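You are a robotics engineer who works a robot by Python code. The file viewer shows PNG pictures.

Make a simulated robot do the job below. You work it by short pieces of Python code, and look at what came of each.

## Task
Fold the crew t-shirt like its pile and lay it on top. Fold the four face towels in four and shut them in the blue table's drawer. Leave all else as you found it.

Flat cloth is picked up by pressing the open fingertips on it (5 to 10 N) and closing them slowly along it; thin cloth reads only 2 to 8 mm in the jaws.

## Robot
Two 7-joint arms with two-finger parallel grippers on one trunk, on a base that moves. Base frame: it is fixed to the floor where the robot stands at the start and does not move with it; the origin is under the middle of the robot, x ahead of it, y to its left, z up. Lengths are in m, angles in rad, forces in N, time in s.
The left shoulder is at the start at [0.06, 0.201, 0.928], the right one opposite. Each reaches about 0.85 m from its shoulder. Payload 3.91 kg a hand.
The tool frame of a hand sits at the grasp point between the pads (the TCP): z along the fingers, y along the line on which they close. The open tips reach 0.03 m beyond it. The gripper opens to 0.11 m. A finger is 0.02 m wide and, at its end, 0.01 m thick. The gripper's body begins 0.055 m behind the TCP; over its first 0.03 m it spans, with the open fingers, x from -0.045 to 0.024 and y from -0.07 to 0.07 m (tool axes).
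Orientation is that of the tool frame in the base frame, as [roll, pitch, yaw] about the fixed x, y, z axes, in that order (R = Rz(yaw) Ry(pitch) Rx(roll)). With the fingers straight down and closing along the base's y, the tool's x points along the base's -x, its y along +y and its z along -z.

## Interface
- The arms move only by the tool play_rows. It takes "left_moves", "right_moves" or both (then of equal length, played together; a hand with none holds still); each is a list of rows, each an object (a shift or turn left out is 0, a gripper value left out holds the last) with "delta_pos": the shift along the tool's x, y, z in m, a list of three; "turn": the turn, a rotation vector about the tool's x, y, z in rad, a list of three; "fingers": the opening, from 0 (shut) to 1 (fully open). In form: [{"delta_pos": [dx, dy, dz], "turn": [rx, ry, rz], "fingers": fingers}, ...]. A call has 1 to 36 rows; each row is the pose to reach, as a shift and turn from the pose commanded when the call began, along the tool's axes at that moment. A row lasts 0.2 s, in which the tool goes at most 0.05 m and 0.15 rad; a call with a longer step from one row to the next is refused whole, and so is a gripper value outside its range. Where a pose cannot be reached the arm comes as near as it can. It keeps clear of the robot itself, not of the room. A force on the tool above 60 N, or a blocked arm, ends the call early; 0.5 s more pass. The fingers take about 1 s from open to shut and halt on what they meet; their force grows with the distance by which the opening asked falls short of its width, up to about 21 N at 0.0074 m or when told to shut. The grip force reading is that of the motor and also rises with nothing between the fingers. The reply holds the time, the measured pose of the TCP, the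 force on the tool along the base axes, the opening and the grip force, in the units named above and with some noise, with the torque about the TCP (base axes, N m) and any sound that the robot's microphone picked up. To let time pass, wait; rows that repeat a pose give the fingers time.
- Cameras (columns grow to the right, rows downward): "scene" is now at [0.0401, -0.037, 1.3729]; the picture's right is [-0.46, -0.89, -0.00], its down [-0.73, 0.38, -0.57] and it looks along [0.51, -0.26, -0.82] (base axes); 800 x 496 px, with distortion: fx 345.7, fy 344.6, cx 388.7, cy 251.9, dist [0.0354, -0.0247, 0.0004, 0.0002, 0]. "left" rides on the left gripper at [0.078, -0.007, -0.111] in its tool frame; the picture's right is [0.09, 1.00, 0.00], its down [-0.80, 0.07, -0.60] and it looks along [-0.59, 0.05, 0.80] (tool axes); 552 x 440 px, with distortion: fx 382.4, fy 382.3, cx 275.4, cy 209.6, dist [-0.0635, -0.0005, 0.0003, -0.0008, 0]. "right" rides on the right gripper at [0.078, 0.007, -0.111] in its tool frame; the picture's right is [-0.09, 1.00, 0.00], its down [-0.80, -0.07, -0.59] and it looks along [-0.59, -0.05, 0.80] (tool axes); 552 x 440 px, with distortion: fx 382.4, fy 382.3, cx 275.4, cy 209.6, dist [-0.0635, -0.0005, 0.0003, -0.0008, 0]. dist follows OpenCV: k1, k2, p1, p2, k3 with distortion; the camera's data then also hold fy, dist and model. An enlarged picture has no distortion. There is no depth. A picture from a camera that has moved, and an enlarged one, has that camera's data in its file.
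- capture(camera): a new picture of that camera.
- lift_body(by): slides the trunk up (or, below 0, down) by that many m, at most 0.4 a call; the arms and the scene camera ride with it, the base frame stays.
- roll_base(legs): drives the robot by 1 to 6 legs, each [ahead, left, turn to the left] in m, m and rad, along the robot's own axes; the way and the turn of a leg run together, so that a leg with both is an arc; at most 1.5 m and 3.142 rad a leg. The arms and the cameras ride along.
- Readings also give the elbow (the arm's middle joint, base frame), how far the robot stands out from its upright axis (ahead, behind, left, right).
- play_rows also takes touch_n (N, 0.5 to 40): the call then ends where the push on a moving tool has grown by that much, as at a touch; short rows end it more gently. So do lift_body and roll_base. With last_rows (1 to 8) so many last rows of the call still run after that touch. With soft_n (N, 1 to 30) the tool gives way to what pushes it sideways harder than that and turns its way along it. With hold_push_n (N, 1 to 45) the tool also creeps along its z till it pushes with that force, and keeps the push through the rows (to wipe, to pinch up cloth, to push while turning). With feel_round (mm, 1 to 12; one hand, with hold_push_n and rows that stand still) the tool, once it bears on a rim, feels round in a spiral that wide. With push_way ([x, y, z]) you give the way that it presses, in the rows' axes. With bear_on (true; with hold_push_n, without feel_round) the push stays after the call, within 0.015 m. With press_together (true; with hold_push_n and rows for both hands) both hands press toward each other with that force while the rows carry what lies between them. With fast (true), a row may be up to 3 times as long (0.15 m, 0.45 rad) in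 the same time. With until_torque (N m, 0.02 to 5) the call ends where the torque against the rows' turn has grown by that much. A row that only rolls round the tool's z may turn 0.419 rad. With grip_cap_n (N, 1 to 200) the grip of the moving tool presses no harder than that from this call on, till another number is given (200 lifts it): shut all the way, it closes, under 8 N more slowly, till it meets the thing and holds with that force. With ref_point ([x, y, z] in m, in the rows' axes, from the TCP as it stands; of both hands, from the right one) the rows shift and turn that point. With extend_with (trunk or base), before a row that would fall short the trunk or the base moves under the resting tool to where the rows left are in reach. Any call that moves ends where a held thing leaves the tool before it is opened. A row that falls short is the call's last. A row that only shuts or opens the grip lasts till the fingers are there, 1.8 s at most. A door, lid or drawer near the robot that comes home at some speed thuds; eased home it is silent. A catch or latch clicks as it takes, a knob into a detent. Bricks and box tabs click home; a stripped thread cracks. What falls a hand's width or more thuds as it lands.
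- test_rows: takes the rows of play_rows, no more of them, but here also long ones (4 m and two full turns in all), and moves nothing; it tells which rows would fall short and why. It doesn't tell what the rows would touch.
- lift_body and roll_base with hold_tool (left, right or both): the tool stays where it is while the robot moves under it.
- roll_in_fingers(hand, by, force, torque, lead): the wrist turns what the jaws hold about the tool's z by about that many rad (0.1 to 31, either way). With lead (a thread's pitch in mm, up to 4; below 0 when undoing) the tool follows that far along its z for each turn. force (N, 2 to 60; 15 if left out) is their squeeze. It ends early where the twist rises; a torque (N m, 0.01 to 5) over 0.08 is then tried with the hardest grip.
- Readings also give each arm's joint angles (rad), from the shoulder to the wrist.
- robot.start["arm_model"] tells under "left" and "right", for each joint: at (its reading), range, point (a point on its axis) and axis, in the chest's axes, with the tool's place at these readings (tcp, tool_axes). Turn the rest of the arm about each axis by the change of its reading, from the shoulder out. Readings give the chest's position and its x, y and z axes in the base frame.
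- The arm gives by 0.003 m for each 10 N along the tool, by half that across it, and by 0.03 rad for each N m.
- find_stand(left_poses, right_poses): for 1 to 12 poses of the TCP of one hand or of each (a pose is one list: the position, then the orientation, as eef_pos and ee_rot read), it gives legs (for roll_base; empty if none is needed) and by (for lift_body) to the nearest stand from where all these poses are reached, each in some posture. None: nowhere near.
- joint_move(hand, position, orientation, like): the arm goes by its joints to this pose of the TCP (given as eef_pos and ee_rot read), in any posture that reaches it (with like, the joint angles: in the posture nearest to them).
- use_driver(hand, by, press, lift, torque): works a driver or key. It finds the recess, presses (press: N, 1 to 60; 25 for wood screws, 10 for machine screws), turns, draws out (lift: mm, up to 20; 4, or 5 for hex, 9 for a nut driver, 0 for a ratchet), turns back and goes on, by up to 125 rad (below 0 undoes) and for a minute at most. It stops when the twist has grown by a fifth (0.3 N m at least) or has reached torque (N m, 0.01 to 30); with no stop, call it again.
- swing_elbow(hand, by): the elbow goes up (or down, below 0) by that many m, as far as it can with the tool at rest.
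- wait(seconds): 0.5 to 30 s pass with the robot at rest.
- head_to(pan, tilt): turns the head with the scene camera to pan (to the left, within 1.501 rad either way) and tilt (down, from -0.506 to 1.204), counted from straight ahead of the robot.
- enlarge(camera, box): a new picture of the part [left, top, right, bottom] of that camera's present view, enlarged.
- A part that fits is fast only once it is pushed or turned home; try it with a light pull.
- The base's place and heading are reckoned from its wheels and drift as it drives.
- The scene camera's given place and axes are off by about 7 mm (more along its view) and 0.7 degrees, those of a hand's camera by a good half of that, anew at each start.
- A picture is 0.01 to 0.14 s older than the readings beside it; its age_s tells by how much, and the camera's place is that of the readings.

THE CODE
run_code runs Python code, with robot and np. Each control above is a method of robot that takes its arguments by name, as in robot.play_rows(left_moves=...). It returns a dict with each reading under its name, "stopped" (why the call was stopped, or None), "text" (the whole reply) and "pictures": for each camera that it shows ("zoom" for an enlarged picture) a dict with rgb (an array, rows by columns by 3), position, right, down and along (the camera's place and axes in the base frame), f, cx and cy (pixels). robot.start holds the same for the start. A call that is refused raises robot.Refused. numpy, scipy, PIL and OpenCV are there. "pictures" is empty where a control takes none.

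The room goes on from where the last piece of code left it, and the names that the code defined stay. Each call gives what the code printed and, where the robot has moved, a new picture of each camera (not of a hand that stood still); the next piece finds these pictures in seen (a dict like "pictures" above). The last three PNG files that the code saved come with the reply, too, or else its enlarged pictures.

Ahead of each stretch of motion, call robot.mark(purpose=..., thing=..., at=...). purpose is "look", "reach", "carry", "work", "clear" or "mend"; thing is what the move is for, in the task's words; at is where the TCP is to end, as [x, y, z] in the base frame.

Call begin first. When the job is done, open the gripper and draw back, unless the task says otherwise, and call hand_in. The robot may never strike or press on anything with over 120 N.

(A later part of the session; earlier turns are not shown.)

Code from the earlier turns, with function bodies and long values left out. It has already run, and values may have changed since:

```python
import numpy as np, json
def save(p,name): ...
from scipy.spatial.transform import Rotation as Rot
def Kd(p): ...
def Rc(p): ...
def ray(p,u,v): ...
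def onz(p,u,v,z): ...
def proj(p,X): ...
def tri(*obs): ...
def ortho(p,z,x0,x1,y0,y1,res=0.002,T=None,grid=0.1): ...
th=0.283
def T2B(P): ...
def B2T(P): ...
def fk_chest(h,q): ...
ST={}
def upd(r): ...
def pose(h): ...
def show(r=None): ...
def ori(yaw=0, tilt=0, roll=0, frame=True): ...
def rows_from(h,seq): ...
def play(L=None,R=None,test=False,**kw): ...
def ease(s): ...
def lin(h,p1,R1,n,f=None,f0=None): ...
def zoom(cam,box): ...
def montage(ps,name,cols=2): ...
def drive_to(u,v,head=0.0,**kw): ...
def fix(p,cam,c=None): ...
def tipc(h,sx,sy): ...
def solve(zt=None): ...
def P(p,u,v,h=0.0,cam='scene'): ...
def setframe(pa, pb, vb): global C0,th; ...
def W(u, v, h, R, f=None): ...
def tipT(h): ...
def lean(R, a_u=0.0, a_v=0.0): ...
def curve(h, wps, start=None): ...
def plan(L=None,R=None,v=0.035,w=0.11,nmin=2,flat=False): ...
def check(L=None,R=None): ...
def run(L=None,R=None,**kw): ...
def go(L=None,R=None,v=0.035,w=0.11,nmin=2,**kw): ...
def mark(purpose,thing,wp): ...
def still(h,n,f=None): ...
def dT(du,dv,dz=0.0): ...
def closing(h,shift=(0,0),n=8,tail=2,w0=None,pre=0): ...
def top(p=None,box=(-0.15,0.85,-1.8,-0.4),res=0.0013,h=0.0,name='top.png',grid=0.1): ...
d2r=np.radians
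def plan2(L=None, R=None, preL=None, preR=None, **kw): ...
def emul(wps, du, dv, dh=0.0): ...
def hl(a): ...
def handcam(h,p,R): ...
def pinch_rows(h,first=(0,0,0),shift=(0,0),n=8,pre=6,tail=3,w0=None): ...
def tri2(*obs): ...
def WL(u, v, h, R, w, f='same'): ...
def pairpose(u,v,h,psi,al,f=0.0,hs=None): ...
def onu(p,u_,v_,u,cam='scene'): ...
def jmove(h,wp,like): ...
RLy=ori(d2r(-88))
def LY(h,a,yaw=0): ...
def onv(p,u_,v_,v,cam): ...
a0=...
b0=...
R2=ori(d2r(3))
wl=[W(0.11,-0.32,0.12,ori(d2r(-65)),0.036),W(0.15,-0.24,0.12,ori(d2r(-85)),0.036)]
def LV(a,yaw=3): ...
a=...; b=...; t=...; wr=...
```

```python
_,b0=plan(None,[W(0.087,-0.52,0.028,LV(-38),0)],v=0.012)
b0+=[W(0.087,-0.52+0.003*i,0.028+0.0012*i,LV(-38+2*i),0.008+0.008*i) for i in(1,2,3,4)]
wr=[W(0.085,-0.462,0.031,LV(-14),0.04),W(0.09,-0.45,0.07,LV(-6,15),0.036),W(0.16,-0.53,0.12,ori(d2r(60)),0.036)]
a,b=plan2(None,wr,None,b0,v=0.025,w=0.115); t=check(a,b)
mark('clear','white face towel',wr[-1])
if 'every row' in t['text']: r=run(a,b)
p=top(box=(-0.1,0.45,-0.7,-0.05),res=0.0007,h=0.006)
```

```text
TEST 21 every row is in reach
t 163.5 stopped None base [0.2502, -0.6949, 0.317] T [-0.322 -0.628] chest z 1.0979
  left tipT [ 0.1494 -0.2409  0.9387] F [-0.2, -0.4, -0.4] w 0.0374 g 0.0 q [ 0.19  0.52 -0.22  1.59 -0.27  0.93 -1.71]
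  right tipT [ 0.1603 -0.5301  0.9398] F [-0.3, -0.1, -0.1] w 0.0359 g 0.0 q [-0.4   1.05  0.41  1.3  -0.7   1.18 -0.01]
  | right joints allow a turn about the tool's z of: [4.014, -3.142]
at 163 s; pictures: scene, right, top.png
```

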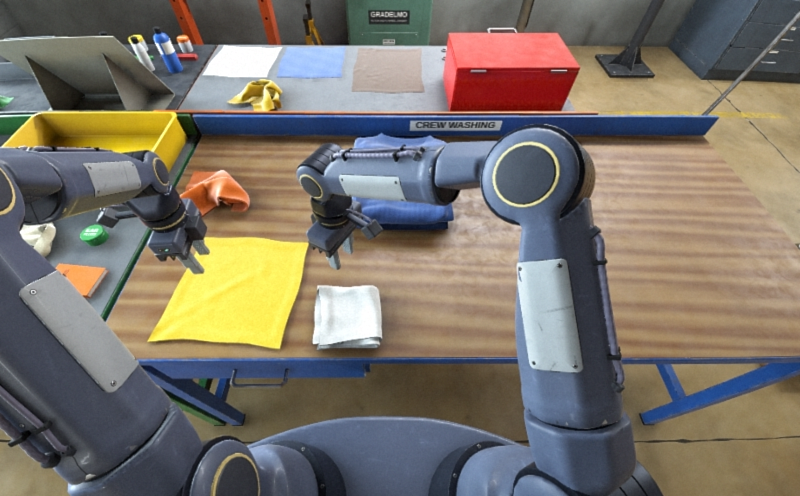

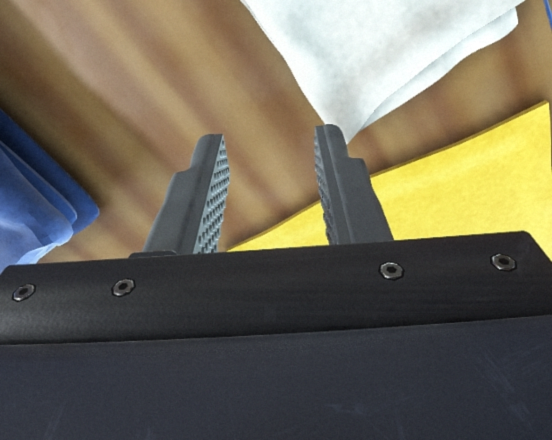

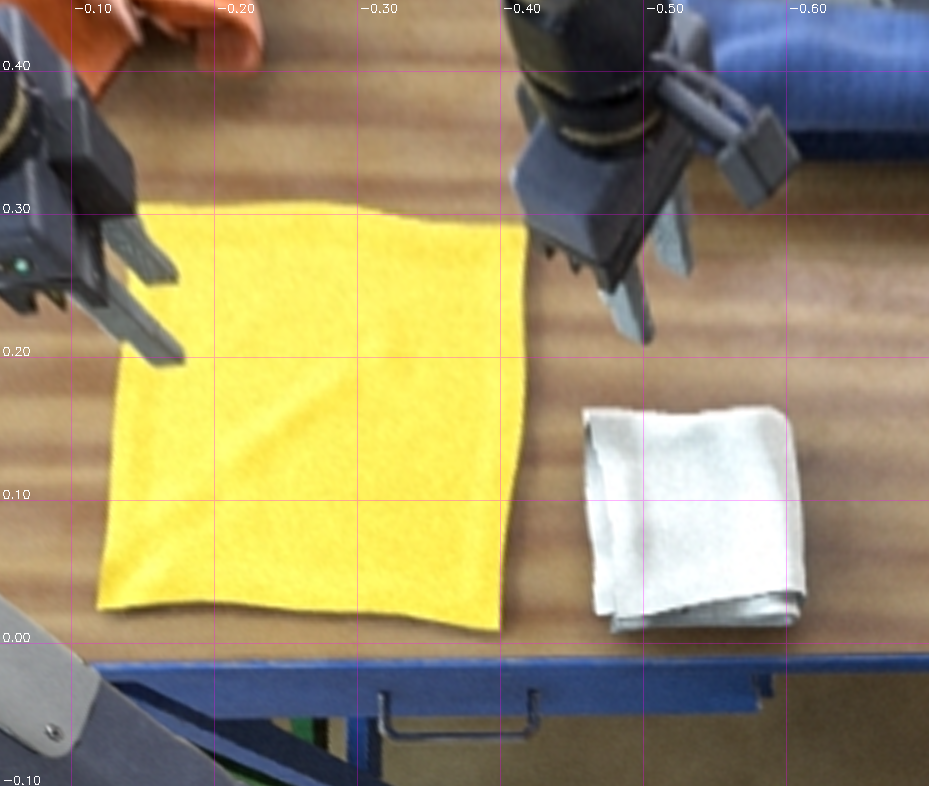

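```python
montage([zoom('scene',[290,270,423,360])],'m.png',1)
mark('reach','yellow face towel',W(0.28,-0.155,0.012,RLy))
r=drive_to(-0.355,-0.275,head=d2r(-1),hold_tool='both'); show(r)
p=top(box=(-0.15,0.7,-0.75,0.15),res=0.001,h=0.004)
```

```text
legs [[-0.036  0.353 -0.02 ]]
t 171.0 stopped None base [0.1092, -0.3655, 0.3] T [-0.354 -0.271] chest z 1.0981
  left tipT [ 0.1503 -0.2388  0.9389] F [-0.1, -0.5, -0.3] w 0.0374 g 0.1 q [-0.48  0.82 -0.15  1.52 -0.27  0.95 -0.93]
  right tipT [ 0.1617 -0.5274  0.9391] F [-0.2, -0.1, 0.1] w 0.0359 g 0.0 q [ 0.29  0.67  0.38  1.56 -0.68  1.07 -0.67]
at 171 s; pictures: scene, right, m.png, top.png
```

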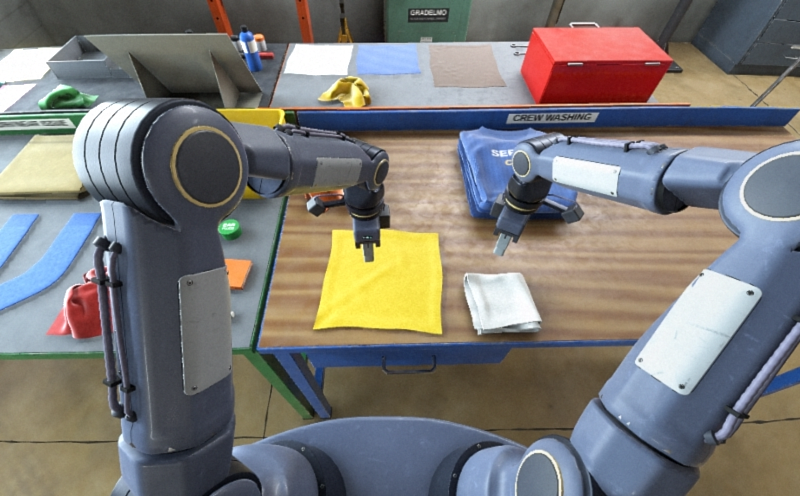

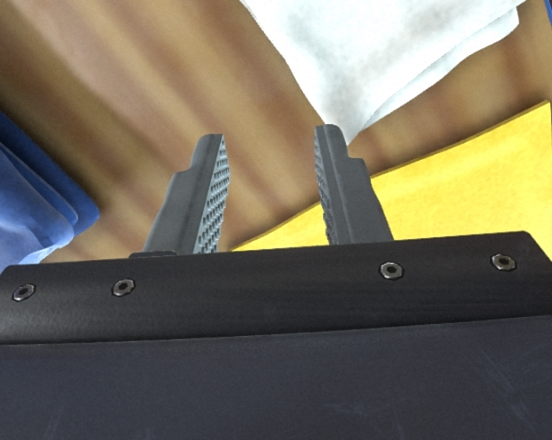

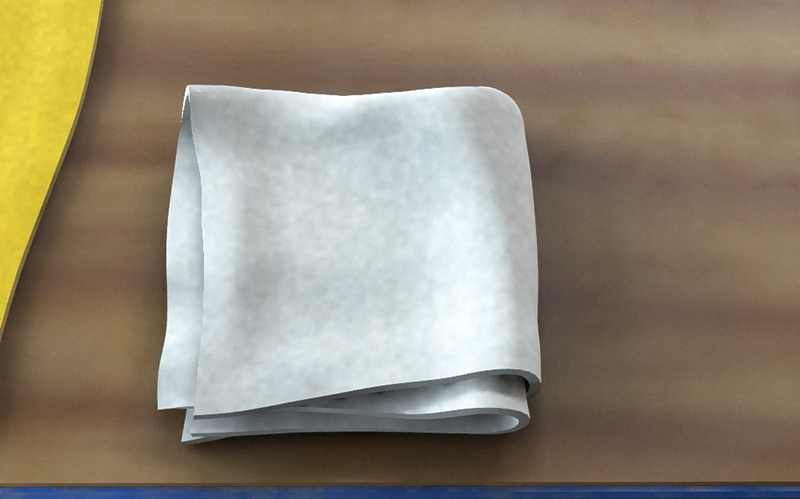

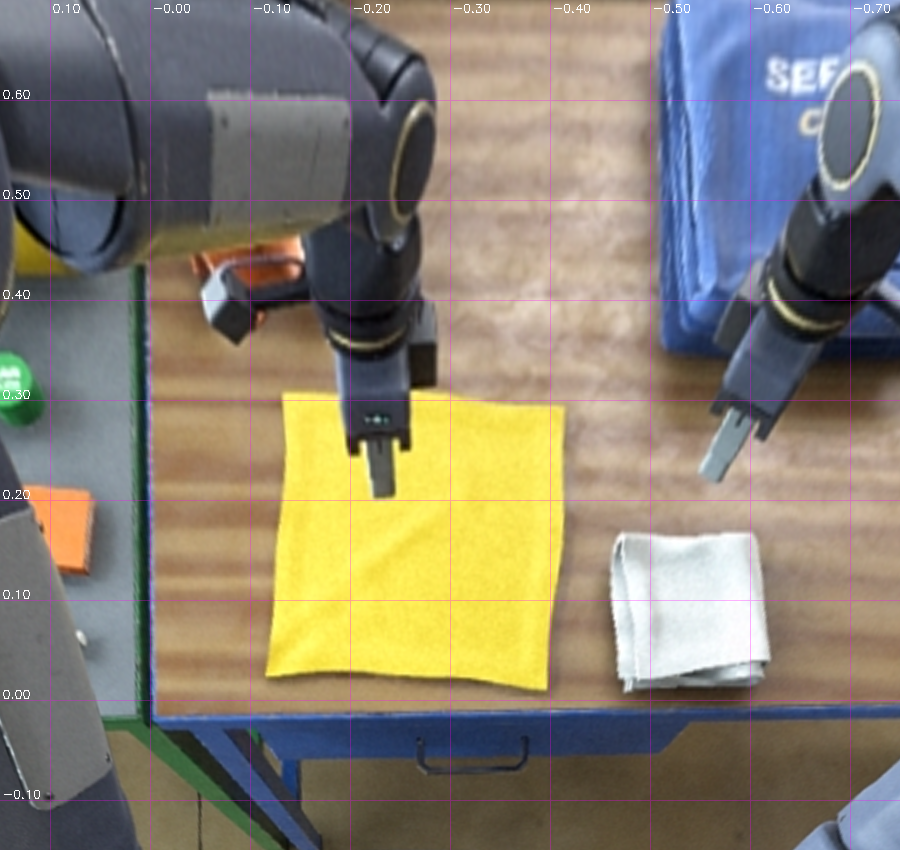

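```python
def fold1_setup(FL,FR,NL,NR,ins=0.02,back=0.025):
    FL,FR,NL,NR=[np.array(x,float) for x in(FL,FR,NL,NR)]
    eL=(FL-NL)/np.linalg.norm(FL-NL); eR=(FR-NR)/np.linalg.norm(FR-NR); e=(eL+eR)/2; e/=np.linalg.norm(e); s=np.array([-e[1],e[0]])
    return dict(yaw=float(np.degrees(np.arctan2(e[1],e[0]))),e=e,s=s,pL=FL-e*back-s*ins,pR=FR-e*back+s*ins,nL=NL-s*ins,nR=NR+s*ins)
def HY(h,a,yaw): return Rot.from_euler('z',d2r(yaw))*lean(ori(d2r(-90 if h=='left' else 90)),d2r(a))
F=fold1_setup((0.307,-0.132),(0.293,-0.414),(0.024,-0.116),(0.010,-0.396)); print(F)
wl=[W(*(F['pL']-F['e']*0.015),0.05,HY('left',0,F['yaw']),0.036),W(*F['pL'],0.012,HY('left',0,F['yaw']),0.036)]
wr=[W(*(F['pR']-F['e']*0.015),0.05,HY('right',0,F['yaw']),0.036),W(*F['pR'],0.012,HY('right',0,F['yaw']),0.036)]
a,b=plan(wl,wr,v=0.03,w=0.12); t=check(a,b)
mark('reach','yellow face towel',wl[-1])
if 'every row' in t['text']: r=run(a,b)
```

```text
{'yaw': -3.4376223267282366, 'e': array([ 0.99820067, -0.05996184]), 's': array([0.05996184, 0.99820067]), 'pL': array([ 0.28084575, -0.15046497]), 'pR': array([ 0.26924422, -0.39253694]), 'nL': array([ 0.02280076, -0.13596401]), 'nR': array([ 0.01119924, -0.37603599])}
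TEST 10 every row is in reach
t 174.2 stopped None base [0.1092, -0.3656, 0.3] T [-0.354 -0.271] chest z 1.0982
  left tipT [ 0.281  -0.1492  0.8311] F [0.1, -0.4, -0.2] w 0.0374 g 0.0 q [-0.13  1.19 -0.09  0.99 -0.3   1.02 -1.35]
  right tipT [ 0.2693 -0.3923  0.8314] F [-0.3, 0.0, 0.1] w 0.0359 g 0.1 q [ 0.04  1.22  0.38  1.01 -0.81  1.13 -0.98]
  | left joints allow a turn about the tool's z of: [1.92, -4.887]
  | right joints allow a turn about the tool's z of: [4.712, -2.094]
at 174 s; pictures: scene, right, left
```

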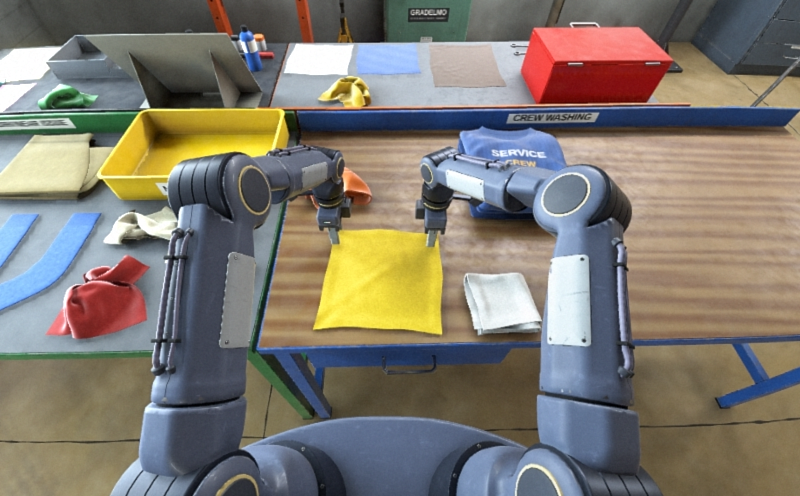

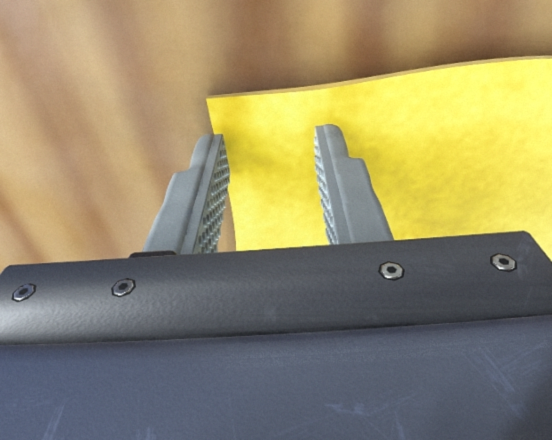

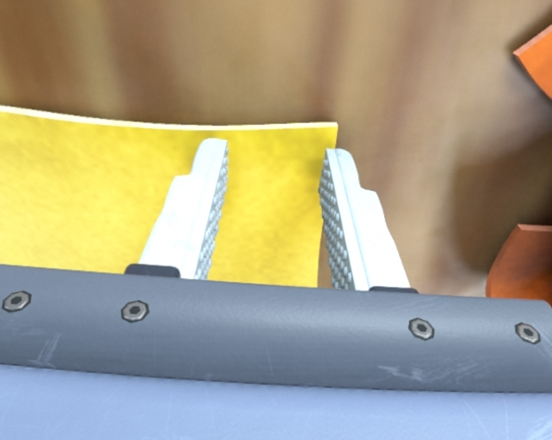

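```python
def fold1_do(F,thing,first=((-0.002,0),(-0.003,0)),endoff=(0.040,0.040)):
    e=F['e']; y=F['yaw']
    mark('work',thing,W(*(F['nL']+e*0.04),0.02,RLy))
    r=run(pinch_rows('left',(*first[0],-0.003),tuple(-0.013*e),n=7,pre=6),pinch_rows('right',(*first[1],-0.003),tuple(-0.013*e),n=7,pre=6),hold_push_n=7)
    if min(ST['left_width'],ST['right_width'])<0.003: print('NO PINCH'); return False
    wp={}
    for h,n,eo in(('left',F['nL'],endoff[0]),('right',F['nR'],endoff[1])):
        p0=tipT(h)[:2]; p1=n+e*eo
        wp[h]=[W(*(p0+(p1-p0)*s),hh,HY(h,al,y),0) for s,hh,al in((0.06,0.028,4),(0.29,0.068,14),(0.58,0.07,26),(0.83,0.04,34),(1,0.02,35))]
    a,b=plan(wp['left'],wp['right'],v=0.021); t=check(a,b)
    if 'every row' in t['text']: r=run(a,b); return True
ok=fold1_do(F,'yellow face towel')
```

```text
t 177.5 stopped None base [0.1092, -0.3656, 0.3] T [-0.354 -0.271] chest z 1.0982
  left tipT [ 0.2675 -0.149   0.8234] F [1.5, -0.9, 7.3] w 0.0044 g 21.3 q [-0.14  1.17 -0.1   1.07 -0.31  0.96 -1.33]
  right tipT [ 0.2548 -0.3906  0.8228] F [1.1, 0.2, 7.1] w 0.0044 g 21.1 q [ 0.05  1.2   0.37  1.1  -0.82  1.07 -0.94]
  | left joints allow a turn about the tool's z of: [1.92, -4.887]
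  | right joints allow a turn about the tool's z of: [4.712, -2.094]
TEST 14 every row is in reach
t 181.5 stopped None base [0.1092, -0.3656, 0.3] T [-0.354 -0.271] chest z 1.0979
  left tipT [ 0.0609 -0.1367  0.8367] F [0.7, -1.8, -1.0] w 0.0044 g 21.0 q [-0.88  1.12 -0.82  2.42 -0.26 -0.66 -0.89]
  right tipT [ 0.0494 -0.3802  0.837 ] F [-0.3, 2.1, 0.7] w 0.0042 g 21.1 q [-0.23  0.91  0.13  2.38 -2.36  0.88  1.05]
  | left joints allow a turn about the tool's z of: [1.571, -6.283]
  | right joints allow a turn about the tool's z of: [3.316, -1.745]
at 182 s; pictures: scene, right, left
```

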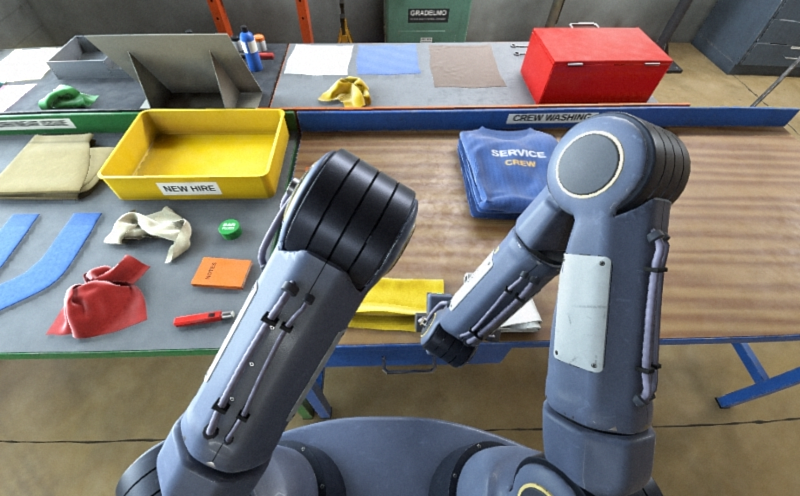

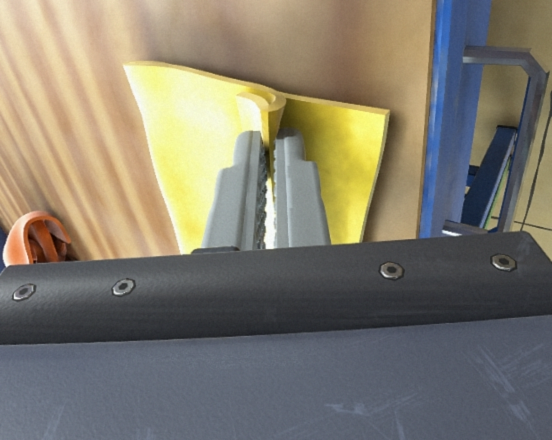

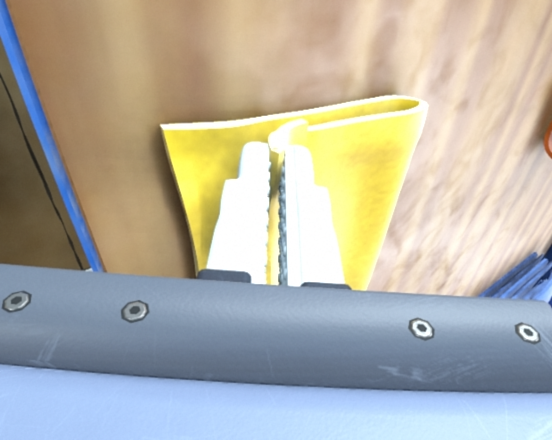

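```python
print('NL',P(seen['left'],161,124,0.004,'left'),'foldL',P(seen['left'],428,103,0.010,'left'))
print('NR',P(seen['right'],390,110,0.004,'right'),'foldR',P(seen['right'],124,65,0.010,'right'))
def fold1_release(F,thing,more,wl_end,wr_end):
    e=F['e']; y=F['yaw']; pre={}; wp={}
    for h,m,end in(('left',more[0],wl_end),('right',more[1],wr_end)):
        p0=tipT(h)[:2]; p1=p0-e*m
        pre[h]=[W(*(p0+(p1-p0)*k),0.02,HY(h,35,y),0) for k in(0.5,1)]+[W(*(p1-e*0.003*i),0.02+0.0012*i,HY(h,35-2*i,y),0.004+0.008*i) for i in(1,2,3,4)]
        sg=1 if h=='left' else -1
        wp[h]=[W(*(p1-e*0.053),0.024,HY(h,10,y),0.036),W(*(p1-e*0.053+F['s']*0.01*sg),0.06,HY(h,4,y+10*sg),0.04),end]
    a,b=plan2(wp['left'],wp['right'],pre['left'],pre['right'],v=0.027,w=0.115); t=check(a,b)
    mark('clear',thing,wr_end)
    if 'every row' in t['text']: r=run(a,b)
fold1_release(F,'yellow face towel',(0.006,0.007),W(0.07,0.06,0.14,ori(d2r(-50)),0.04),W(0.06,-0.43,0.10,ori(d2r(40)),0.042))
p=top(box=(-0.1,0.6,-0.65,0.1),res=0.0008,h=0.006)
```

```text
NL [ 0.02161584 -0.11443213  0.8230783 ] foldL [ 0.16713442 -0.13422415  0.8290783 ]
NR [ 0.00409647 -0.39822041  0.8230783 ] foldR [ 0.14373309 -0.41081749  0.8290783 ]
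TEST 21 every row is in reach
t 187.0 stopped None base [0.1092, -0.3656, 0.3] T [-0.354 -0.271] chest z 1.0977
  left tipT [0.0697 0.0599 0.9589] F [-0.3, -0.6, 0.0] w 0.0399 g 0.0 q [-0.11  0.37 -0.47  1.84 -0.22  0.86 -1.04]
  right tipT [ 0.0594 -0.4292  0.9186] F [-0.3, 0.0, -0.1] w 0.043 g 0.1 q [-0.05  0.56  0.18  1.97 -0.64  0.8  -0.01]
  | left joints allow a turn about the tool's z of: [2.094, -5.061]
  | right joints allow a turn about the tool's z of: [4.538, -3.316]
at 187 s; pictures: scene, right, left, top.png
```

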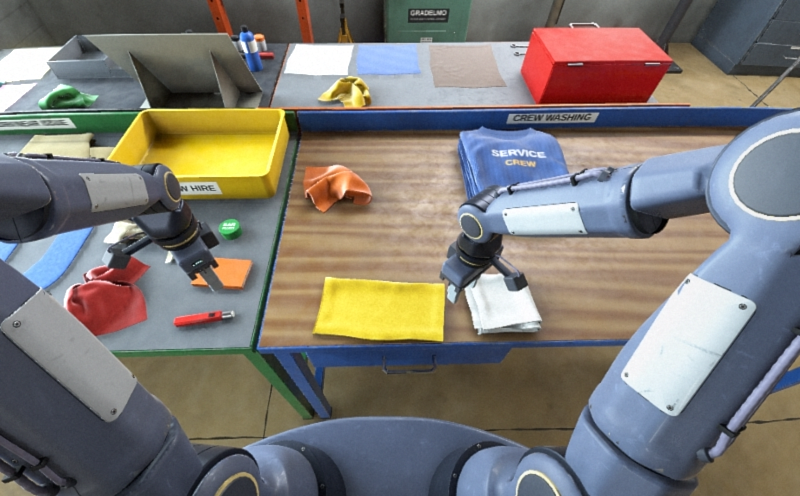

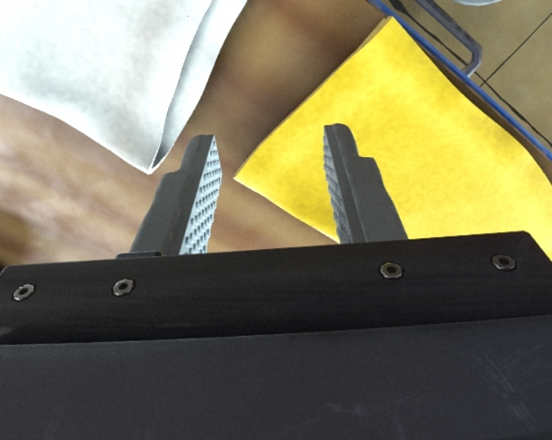

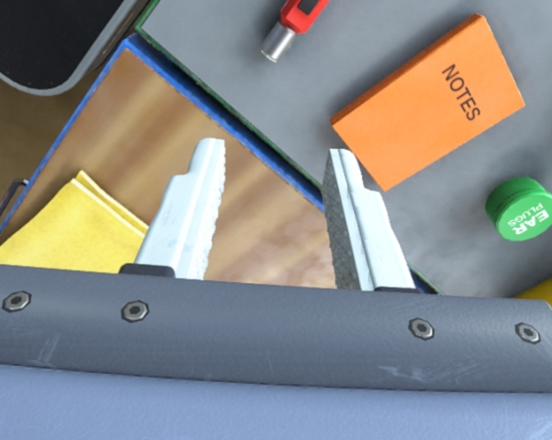

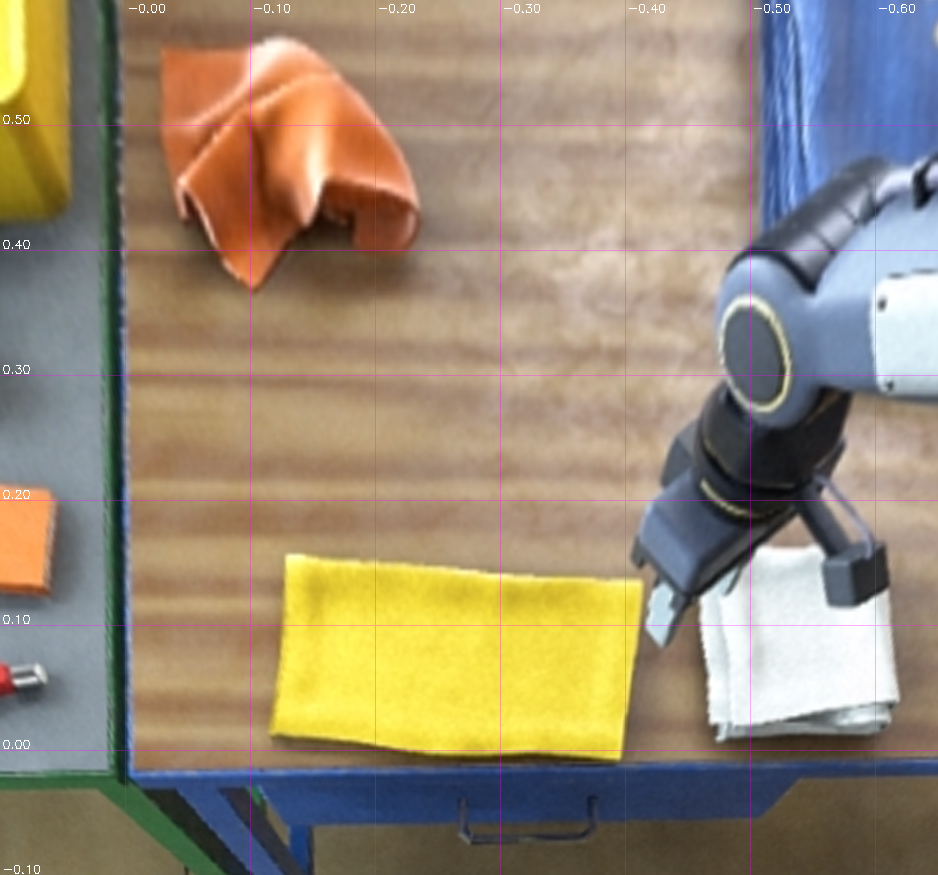

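```python
def fold2_do(A,B,thing,h='right',endoff=0.043):
    # A: middle of the end that is picked, B: middle of the other end
    A=np.array(A,float);B=np.array(B,float); d=(B-A)/np.linalg.norm(B-A); sg=1 if d[1]>0 else -1
    yaw=float(np.degrees(np.arctan2(-d[0]*sg,d[1]*sg)))
    LVh=lambda a: LV(a*sg,yaw)
    p0=A+d*0.031
    wp=[W(*(p0-d*0.008),0.05,LV(0,yaw+sg*8),0.042),W(*p0,0.014,LVh(0),0.042)]
    mark('reach',thing,wp[-1])
    one=(lambda x:(x,None)) if h=='left' else (lambda x:(None,x))
    a,b=plan(*one(wp),v=0.028,w=0.115); t=check(a,b)
    if 'every row' not in t['text']: return None
    r=run(a,b); p1=B-d*endoff
    mark('work',thing,W(*p1,0.028,LVh(0)))
    r=run(*one(pinch_rows(h,(0,0,-0.002),tuple(d*0.016),n=8,pre=5)),hold_push_n=7)
    if ST[h+'_width']<0.007: print('THIN PINCH'); return None
    p0=tipT(h)[:2]
    wp=[W(*(p0+(p1-p0)*s),hh,LVh(al),0) for s,hh,al in((0.07,0.032,-4),(0.31,0.072,-15),(0.61,0.076,-27),(0.86,0.048,-36),(1,0.028,-38))]
    a,b=plan(*one(wp),v=0.021); t=check(a,b)
    if 'every row' not in t['text']: return None
    r=run(a,b); return dict(d=d,LV=LVh,h=h,one=one)
G=fold2_do((0.065,-0.404),(0.083,-0.124),'yellow face towel')
p=top(box=(-0.1,0.6,-0.65,0.1),res=0.0008,h=0.006)
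```

```text
TEST 8 every row is in reach
t 189.1 stopped None base [0.1092, -0.3656, 0.3] T [-0.354 -0.271] chest z 1.0977
  left tipT [0.0697 0.0601 0.9589] F [-0.4, -0.5, -0.1] w 0.0399 g 0.0 q [-0.11  0.37 -0.47  1.84 -0.22  0.86 -1.04]
  right tipT [ 0.0672 -0.3729  0.8329] F [-0.3, 0.0, -0.2] w 0.043 g 0.1 q [-0.31  0.85 -0.08  1.91 -0.56  0.55  0.82]
  | right joints allow a turn about the tool's z of: [3.491, -4.363]
t 192.4 stopped None base [0.1092, -0.3656, 0.3] T [-0.354 -0.271] chest z 1.0977
  left tipT [0.0696 0.06   0.9589] F [-0.4, -0.5, -0.1] w 0.0399 g 0.0 q [-0.11  0.37 -0.47  1.84 -0.22  0.86 -1.04]
  right tipT [ 0.0688 -0.3569  0.8259] F [-0.2, -2.0, 7.2] w 0.0105 g 19.3 q [-0.34  0.89 -0.08  1.88 -0.55  0.54  0.85]
  | right joints allow a turn about the tool's z of: [3.491, -4.363]
TEST 13 every row is in reach
t 195.4 stopped None base [0.1092, -0.3656, 0.3] T [-0.354 -0.271] chest z 1.0977
  left tipT [0.0697 0.0605 0.9588] F [-0.4, -0.3, 0.0] w 0.0399 g 0.1 q [-0.11  0.37 -0.47  1.85 -0.22  0.86 -1.04]
  right tipT [ 0.0795 -0.1661  0.8445] F [0.6, -0.1, 0.8] w 0.0097 g 21.4 q [-0.87  1.57 -0.12  0.81 -0.47  1.62  1.07]
  | right joints allow a turn about the tool's z of: [0.0, 0.0]
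at 196 s; pictures: scene, right, top.png
```

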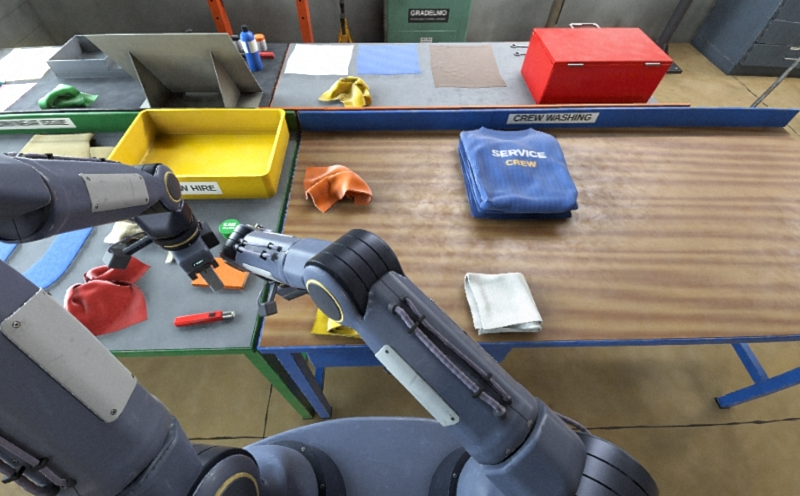

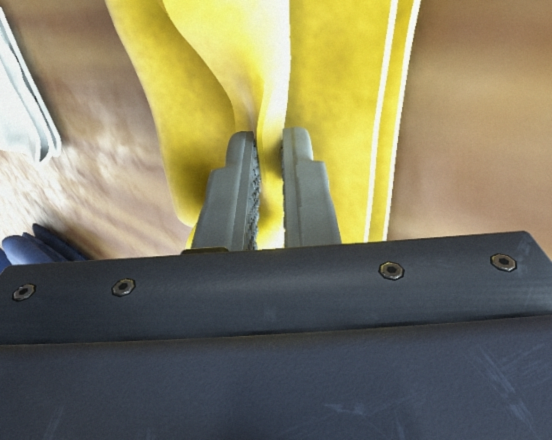

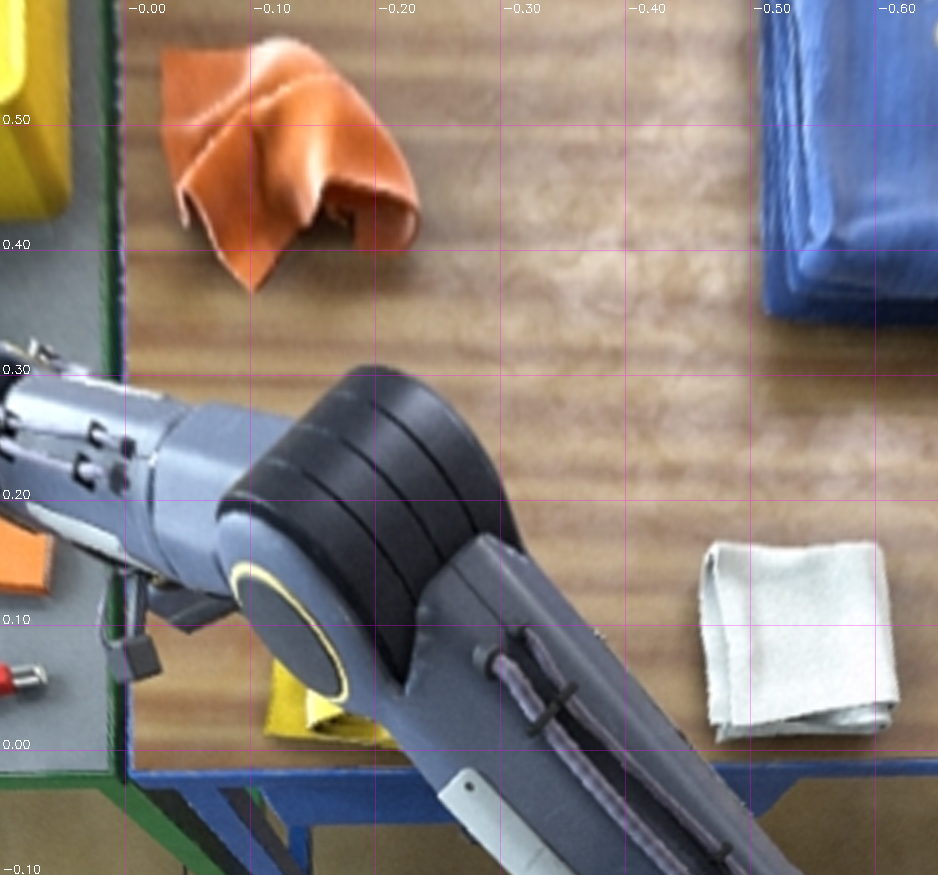

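```python
def fold2_release(G,thing,end,more=0.0):
    h=G['h']; d=G['d']; LVh=G['LV']; p1=tipT(h)[:2]; pre=[]
    if more: pre=[W(*(p1+d*more*k),0.028,LVh(-38),0) for k in(0.5,1)]; p1=p1+d*more
    pre+=[W(*(p1+d*0.003*i),0.028+0.0012*i,LVh(-38+2*i),0.008+0.008*i) for i in(1,2,3,4)]
    wp=[W(*(p1+d*0.058),0.031,LVh(-12),0.04),W(*(p1+d*0.066),0.07,LVh(-4),0.04),end]
    a,b=plan2(wp,None,pre,None,v=0.026,w=0.115) if h=='left' else plan2(None,wp,None,pre,v=0.026,w=0.115)
    t=check(a,b); mark('clear',thing,end)
    if 'every row' in t['text']: r=run(a,b)
fold2_release(G,'yellow face towel',W(0.2,-0.2,0.13,ori(d2r(15),d2r(15)),0.04))
p=top(box=(-0.1,0.7,-0.65,0.2),res=0.0009,h=0.006)
```

```text
TEST 18 every row is in reach
t 199.5 stopped None base [0.1092, -0.3656, 0.3] T [-0.354 -0.271] chest z 1.0982
  left tipT [0.0697 0.0605 0.9587] F [-0.3, -0.4, -0.1] w 0.0399 g 0.0 q [-0.11  0.37 -0.47  1.85 -0.22  0.86 -1.04]
  right tipT [ 0.1997 -0.2     0.9499] F [-0.6, 0.5, 0.2] w 0.0403 g 0.1 q [-0.54  0.97  0.05  1.32 -0.56  0.86  0.62]
  | right joints allow a turn about the tool's z of: [3.316, -3.84]
at 200 s; pictures: scene, right, top.png
```

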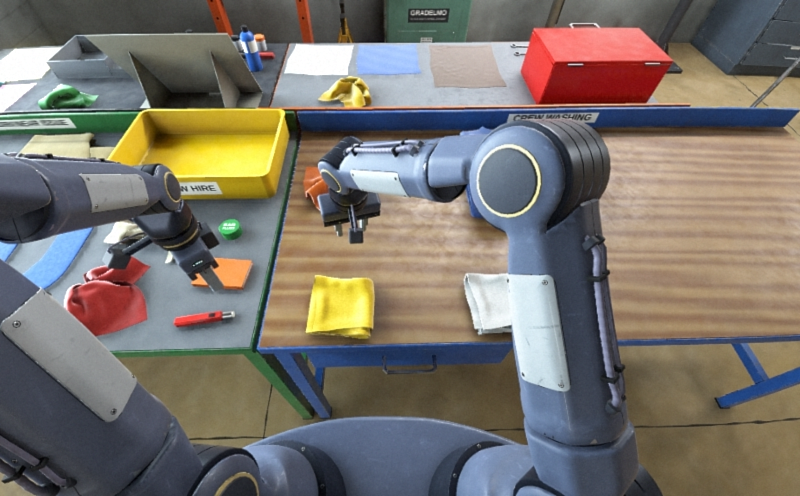

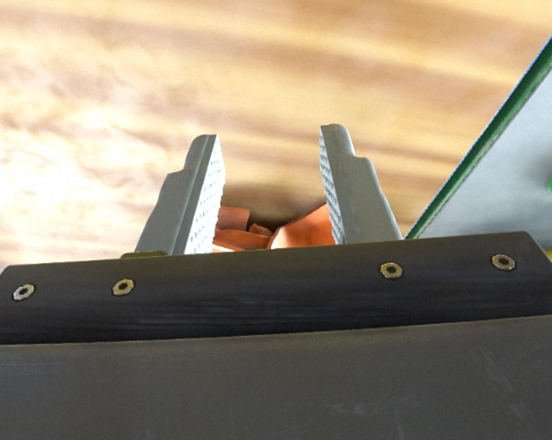

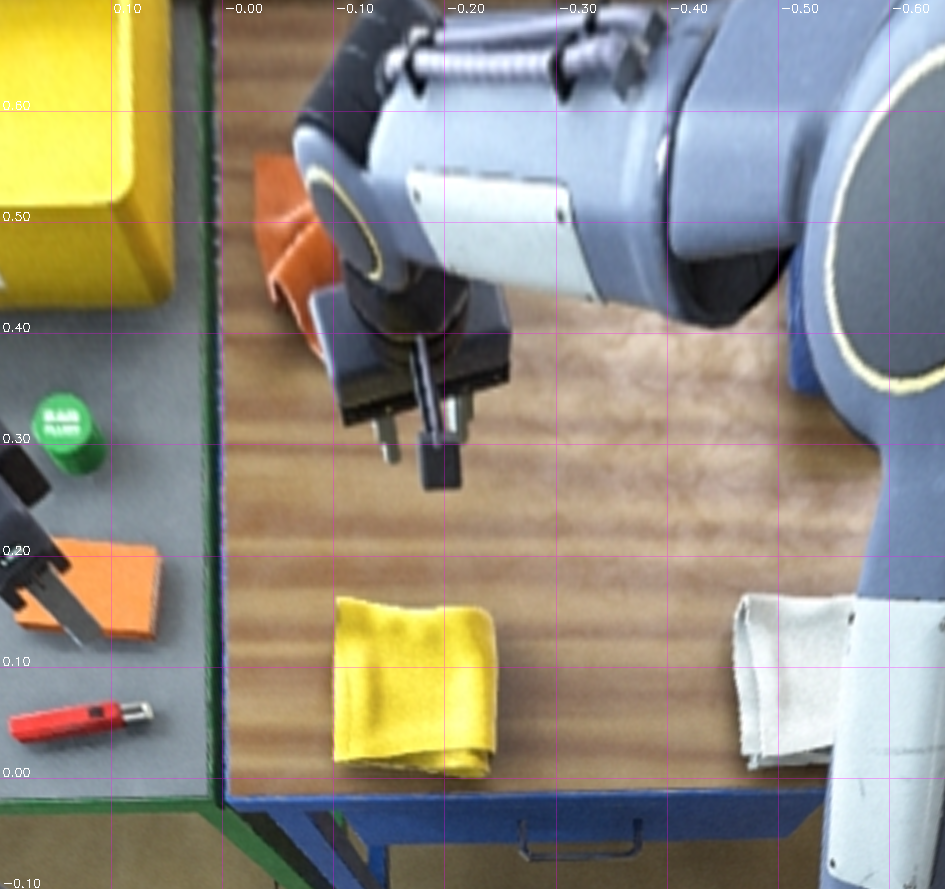

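```python
zy=zoom('scene',[280,260,413,350])
RB=ori(d2r(15),d2r(28))
wr=[W(0.345,-0.115,0.085,RB,0.04)]
mark('reach','orange face towel',W(0.40,-0.10,0.01,RB))
r=drive_to(-0.255,-0.285,head=ST['robot x, y, heading'][2]-th); show(r)
a,b=plan(None,wr,v=0.03); t=check(a,b)
if 'every row' in t['text']: r=run(a,b)
zo=zoom('right',[60,0,500,300])
montage([zy,zo],'m.png')
```

```text
legs [[ 0.099 -0.012  0.   ]]
t 201.0 stopped None base [0.2121, -0.3513, 0.298] T [-0.252 -0.289] chest z 1.0981
  left tipT [0.1691 0.0469 0.9582] F [-0.1, -0.5, 0.0] w 0.0399 g 0.1 q [-0.11  0.37 -0.47  1.84 -0.22  0.86 -1.04]
  right tipT [ 0.2993 -0.2136  0.949 ] F [-0.3, 0.6, 0.3] w 0.0403 g 0.1 q [-0.54  0.97  0.05  1.32 -0.56  0.86  0.62]
TEST 5 every row is in reach
t 203.1 stopped None base [0.2121, -0.3513, 0.3] T [-0.252 -0.289] chest z 1.0982
  left tipT [0.1685 0.047  0.9587] F [-0.3, -0.7, -0.1] w 0.0399 g 0.1 q [-0.11  0.37 -0.47  1.85 -0.22  0.86 -1.04]
  right tipT [ 0.3442 -0.1158  0.9043] F [-0.4, 0.7, 0.3] w 0.0403 g 0.0 q [-0.7   1.24 -0.07  1.11 -0.66  0.65  0.83]
  | right joints allow a turn about the tool's z of: [2.967, -4.014]
at 203 s; pictures: scene, right, left, m.png
```

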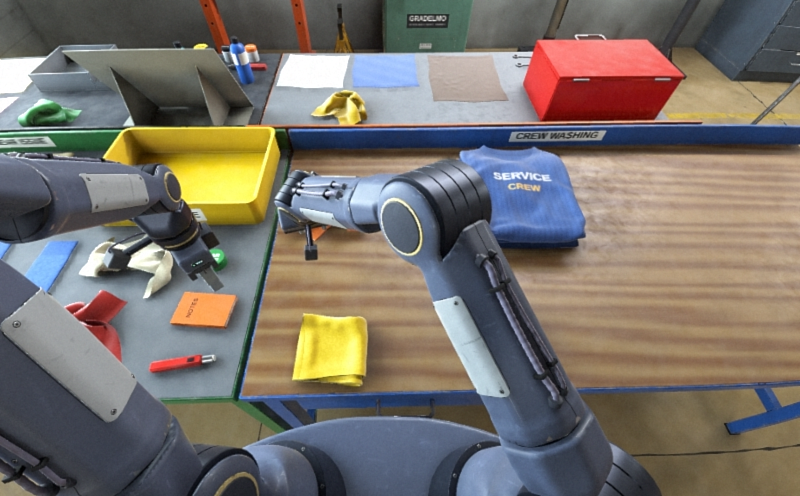

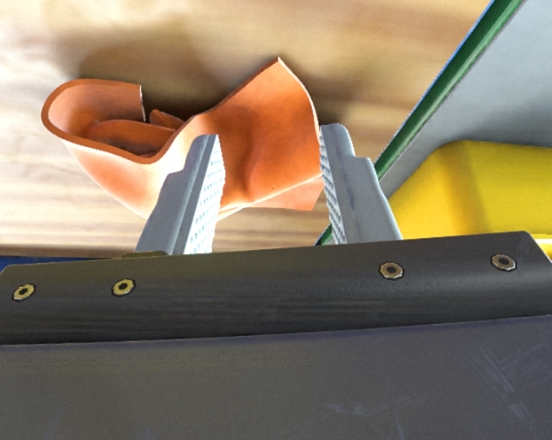

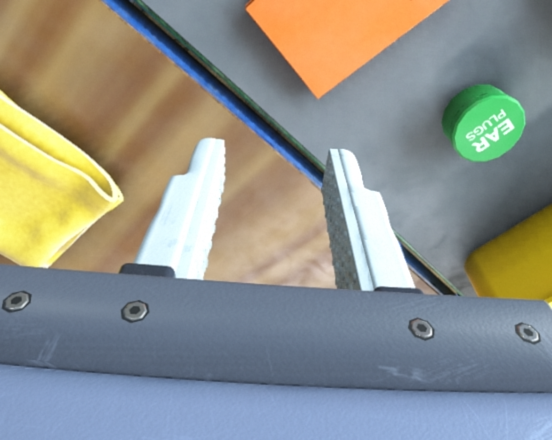

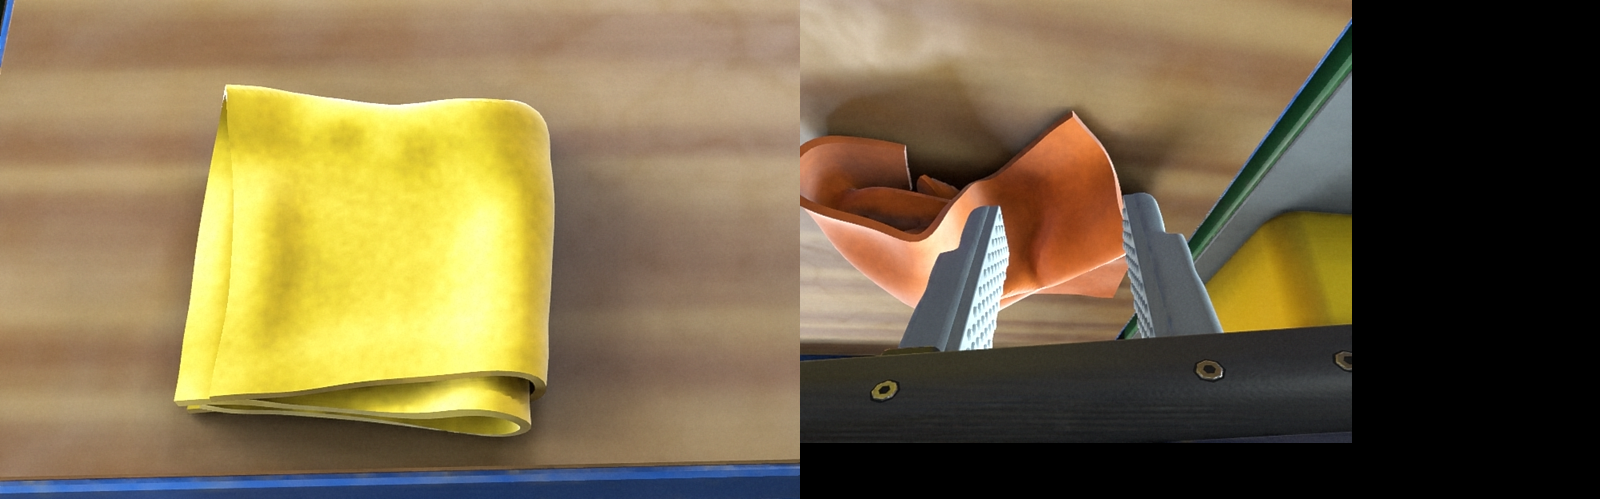

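```python
B=P(seen['right'],278,57,0.004,'right'); print(B,P(seen['right'],215,108,0.02,'right'),P(seen['right'],312,100,0.012,'right'))
RB=ori(d2r(10),d2r(28))
wr=[W(B[0]+0.028,B[1]+0.001,0.04,RB,0.036),W(B[0]+0.034,B[1]+0.003,0.014,RB,0.036)]
a,b=plan(None,wr,v=0.018); t=check(a,b)
if 'every row' in t['text']: r=run(a,b)
```

```text
[ 0.36702606 -0.10434561  0.8230783 ] [ 0.39667181 -0.13786629  0.8390783 ] [ 0.39037598 -0.07854927  0.8310783 ]
TEST 7 every row is in reach
t 205.1 stopped None base [0.2121, -0.3513, 0.3] T [-0.252 -0.289] chest z 1.0982
  left tipT [0.1685 0.047  0.9587] F [-0.2, -0.5, -0.1] w 0.0399 g 0.1 q [-0.11  0.37 -0.47  1.85 -0.22  0.86 -1.04]
  right tipT [ 0.4015 -0.1018  0.833 ] F [-0.6, 0.8, 0.2] w 0.0374 g 0.0 q [-0.63  1.54 -0.07  0.69 -0.62  0.74  0.79]
  | right joints allow a turn about the tool's z of: [2.443, -3.84]
at 205 s; pictures: scene, right
```

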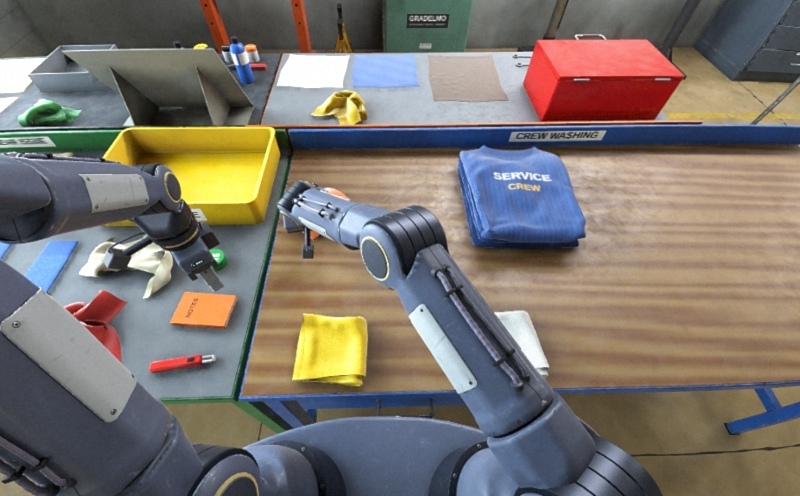

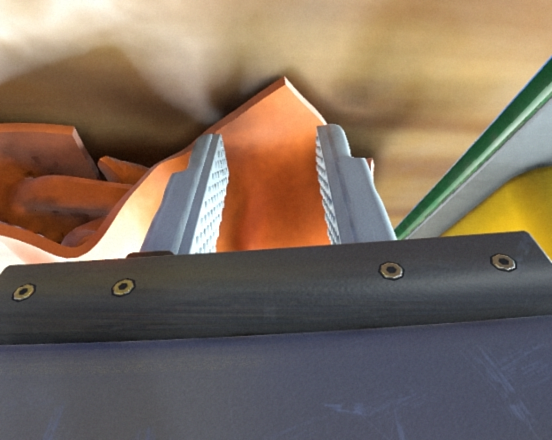

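```python
mark('work','orange face towel',W(0.27,-0.37,0.03,RB))
r=run(None,pinch_rows('right',(-0.002,0,-0.003),(0,0),n=7,pre=5),hold_push_n=7)
if ST['right_width']>0.003:
    t0=tipT('right')
    wr=[W(t0[0]-0.008,t0[1]-0.004,0.025,RB,0),W(0.33,-0.19,0.035,ori(d2r(28),d2r(24)),0),W(0.265,-0.37,0.035,ori(d2r(55),d2r(18)),0)]
    a,b=plan(None,wr,v=0.022); t=check(a,b)
    if 'every row' in t['text']: r=run(a,b)
p=top(box=(-0.1,0.7,-0.65,0.2),res=0.0009,h=0.006)
```

```text
t 214.3 stopped None base [0.2121, -0.3513, 0.3] T [-0.252 -0.289] chest z 1.0982
  left tipT [0.1685 0.047  0.9586] F [-0.1, -0.7, -0.2] w 0.0399 g 0.0 q [-0.11  0.37 -0.47  1.84 -0.22  0.86 -1.04]
  right tipT [ 0.4046 -0.0999  0.8262] F [-0.7, 0.8, 9.2] w 0.0063 g 5.6 q [-0.62  1.57 -0.07  0.65 -0.61  0.74  0.78]
  | right joints allow a turn about the tool's z of: [2.443, -3.84]
TEST 16 every row is in reach
t 218.7 stopped None base [0.2121, -0.3513, 0.3] T [-0.252 -0.289] chest z 1.0982
  left tipT [0.1687 0.0463 0.9587] F [-0.2, -0.5, -0.2] w 0.0399 g 0.0 q [-0.11  0.37 -0.47  1.85 -0.22  0.86 -1.04]
  right tipT [ 0.2631 -0.37    0.8505] F [-0.4, 0.3, 0.2] w 0.0042 g 16.7 q [ 0.08  0.88  0.29  1.73 -0.74  0.5  -0.26]
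  | right joints allow a turn about the tool's z of: [4.712, -2.967]
at 219 s; pictures: scene, right, top.png
```

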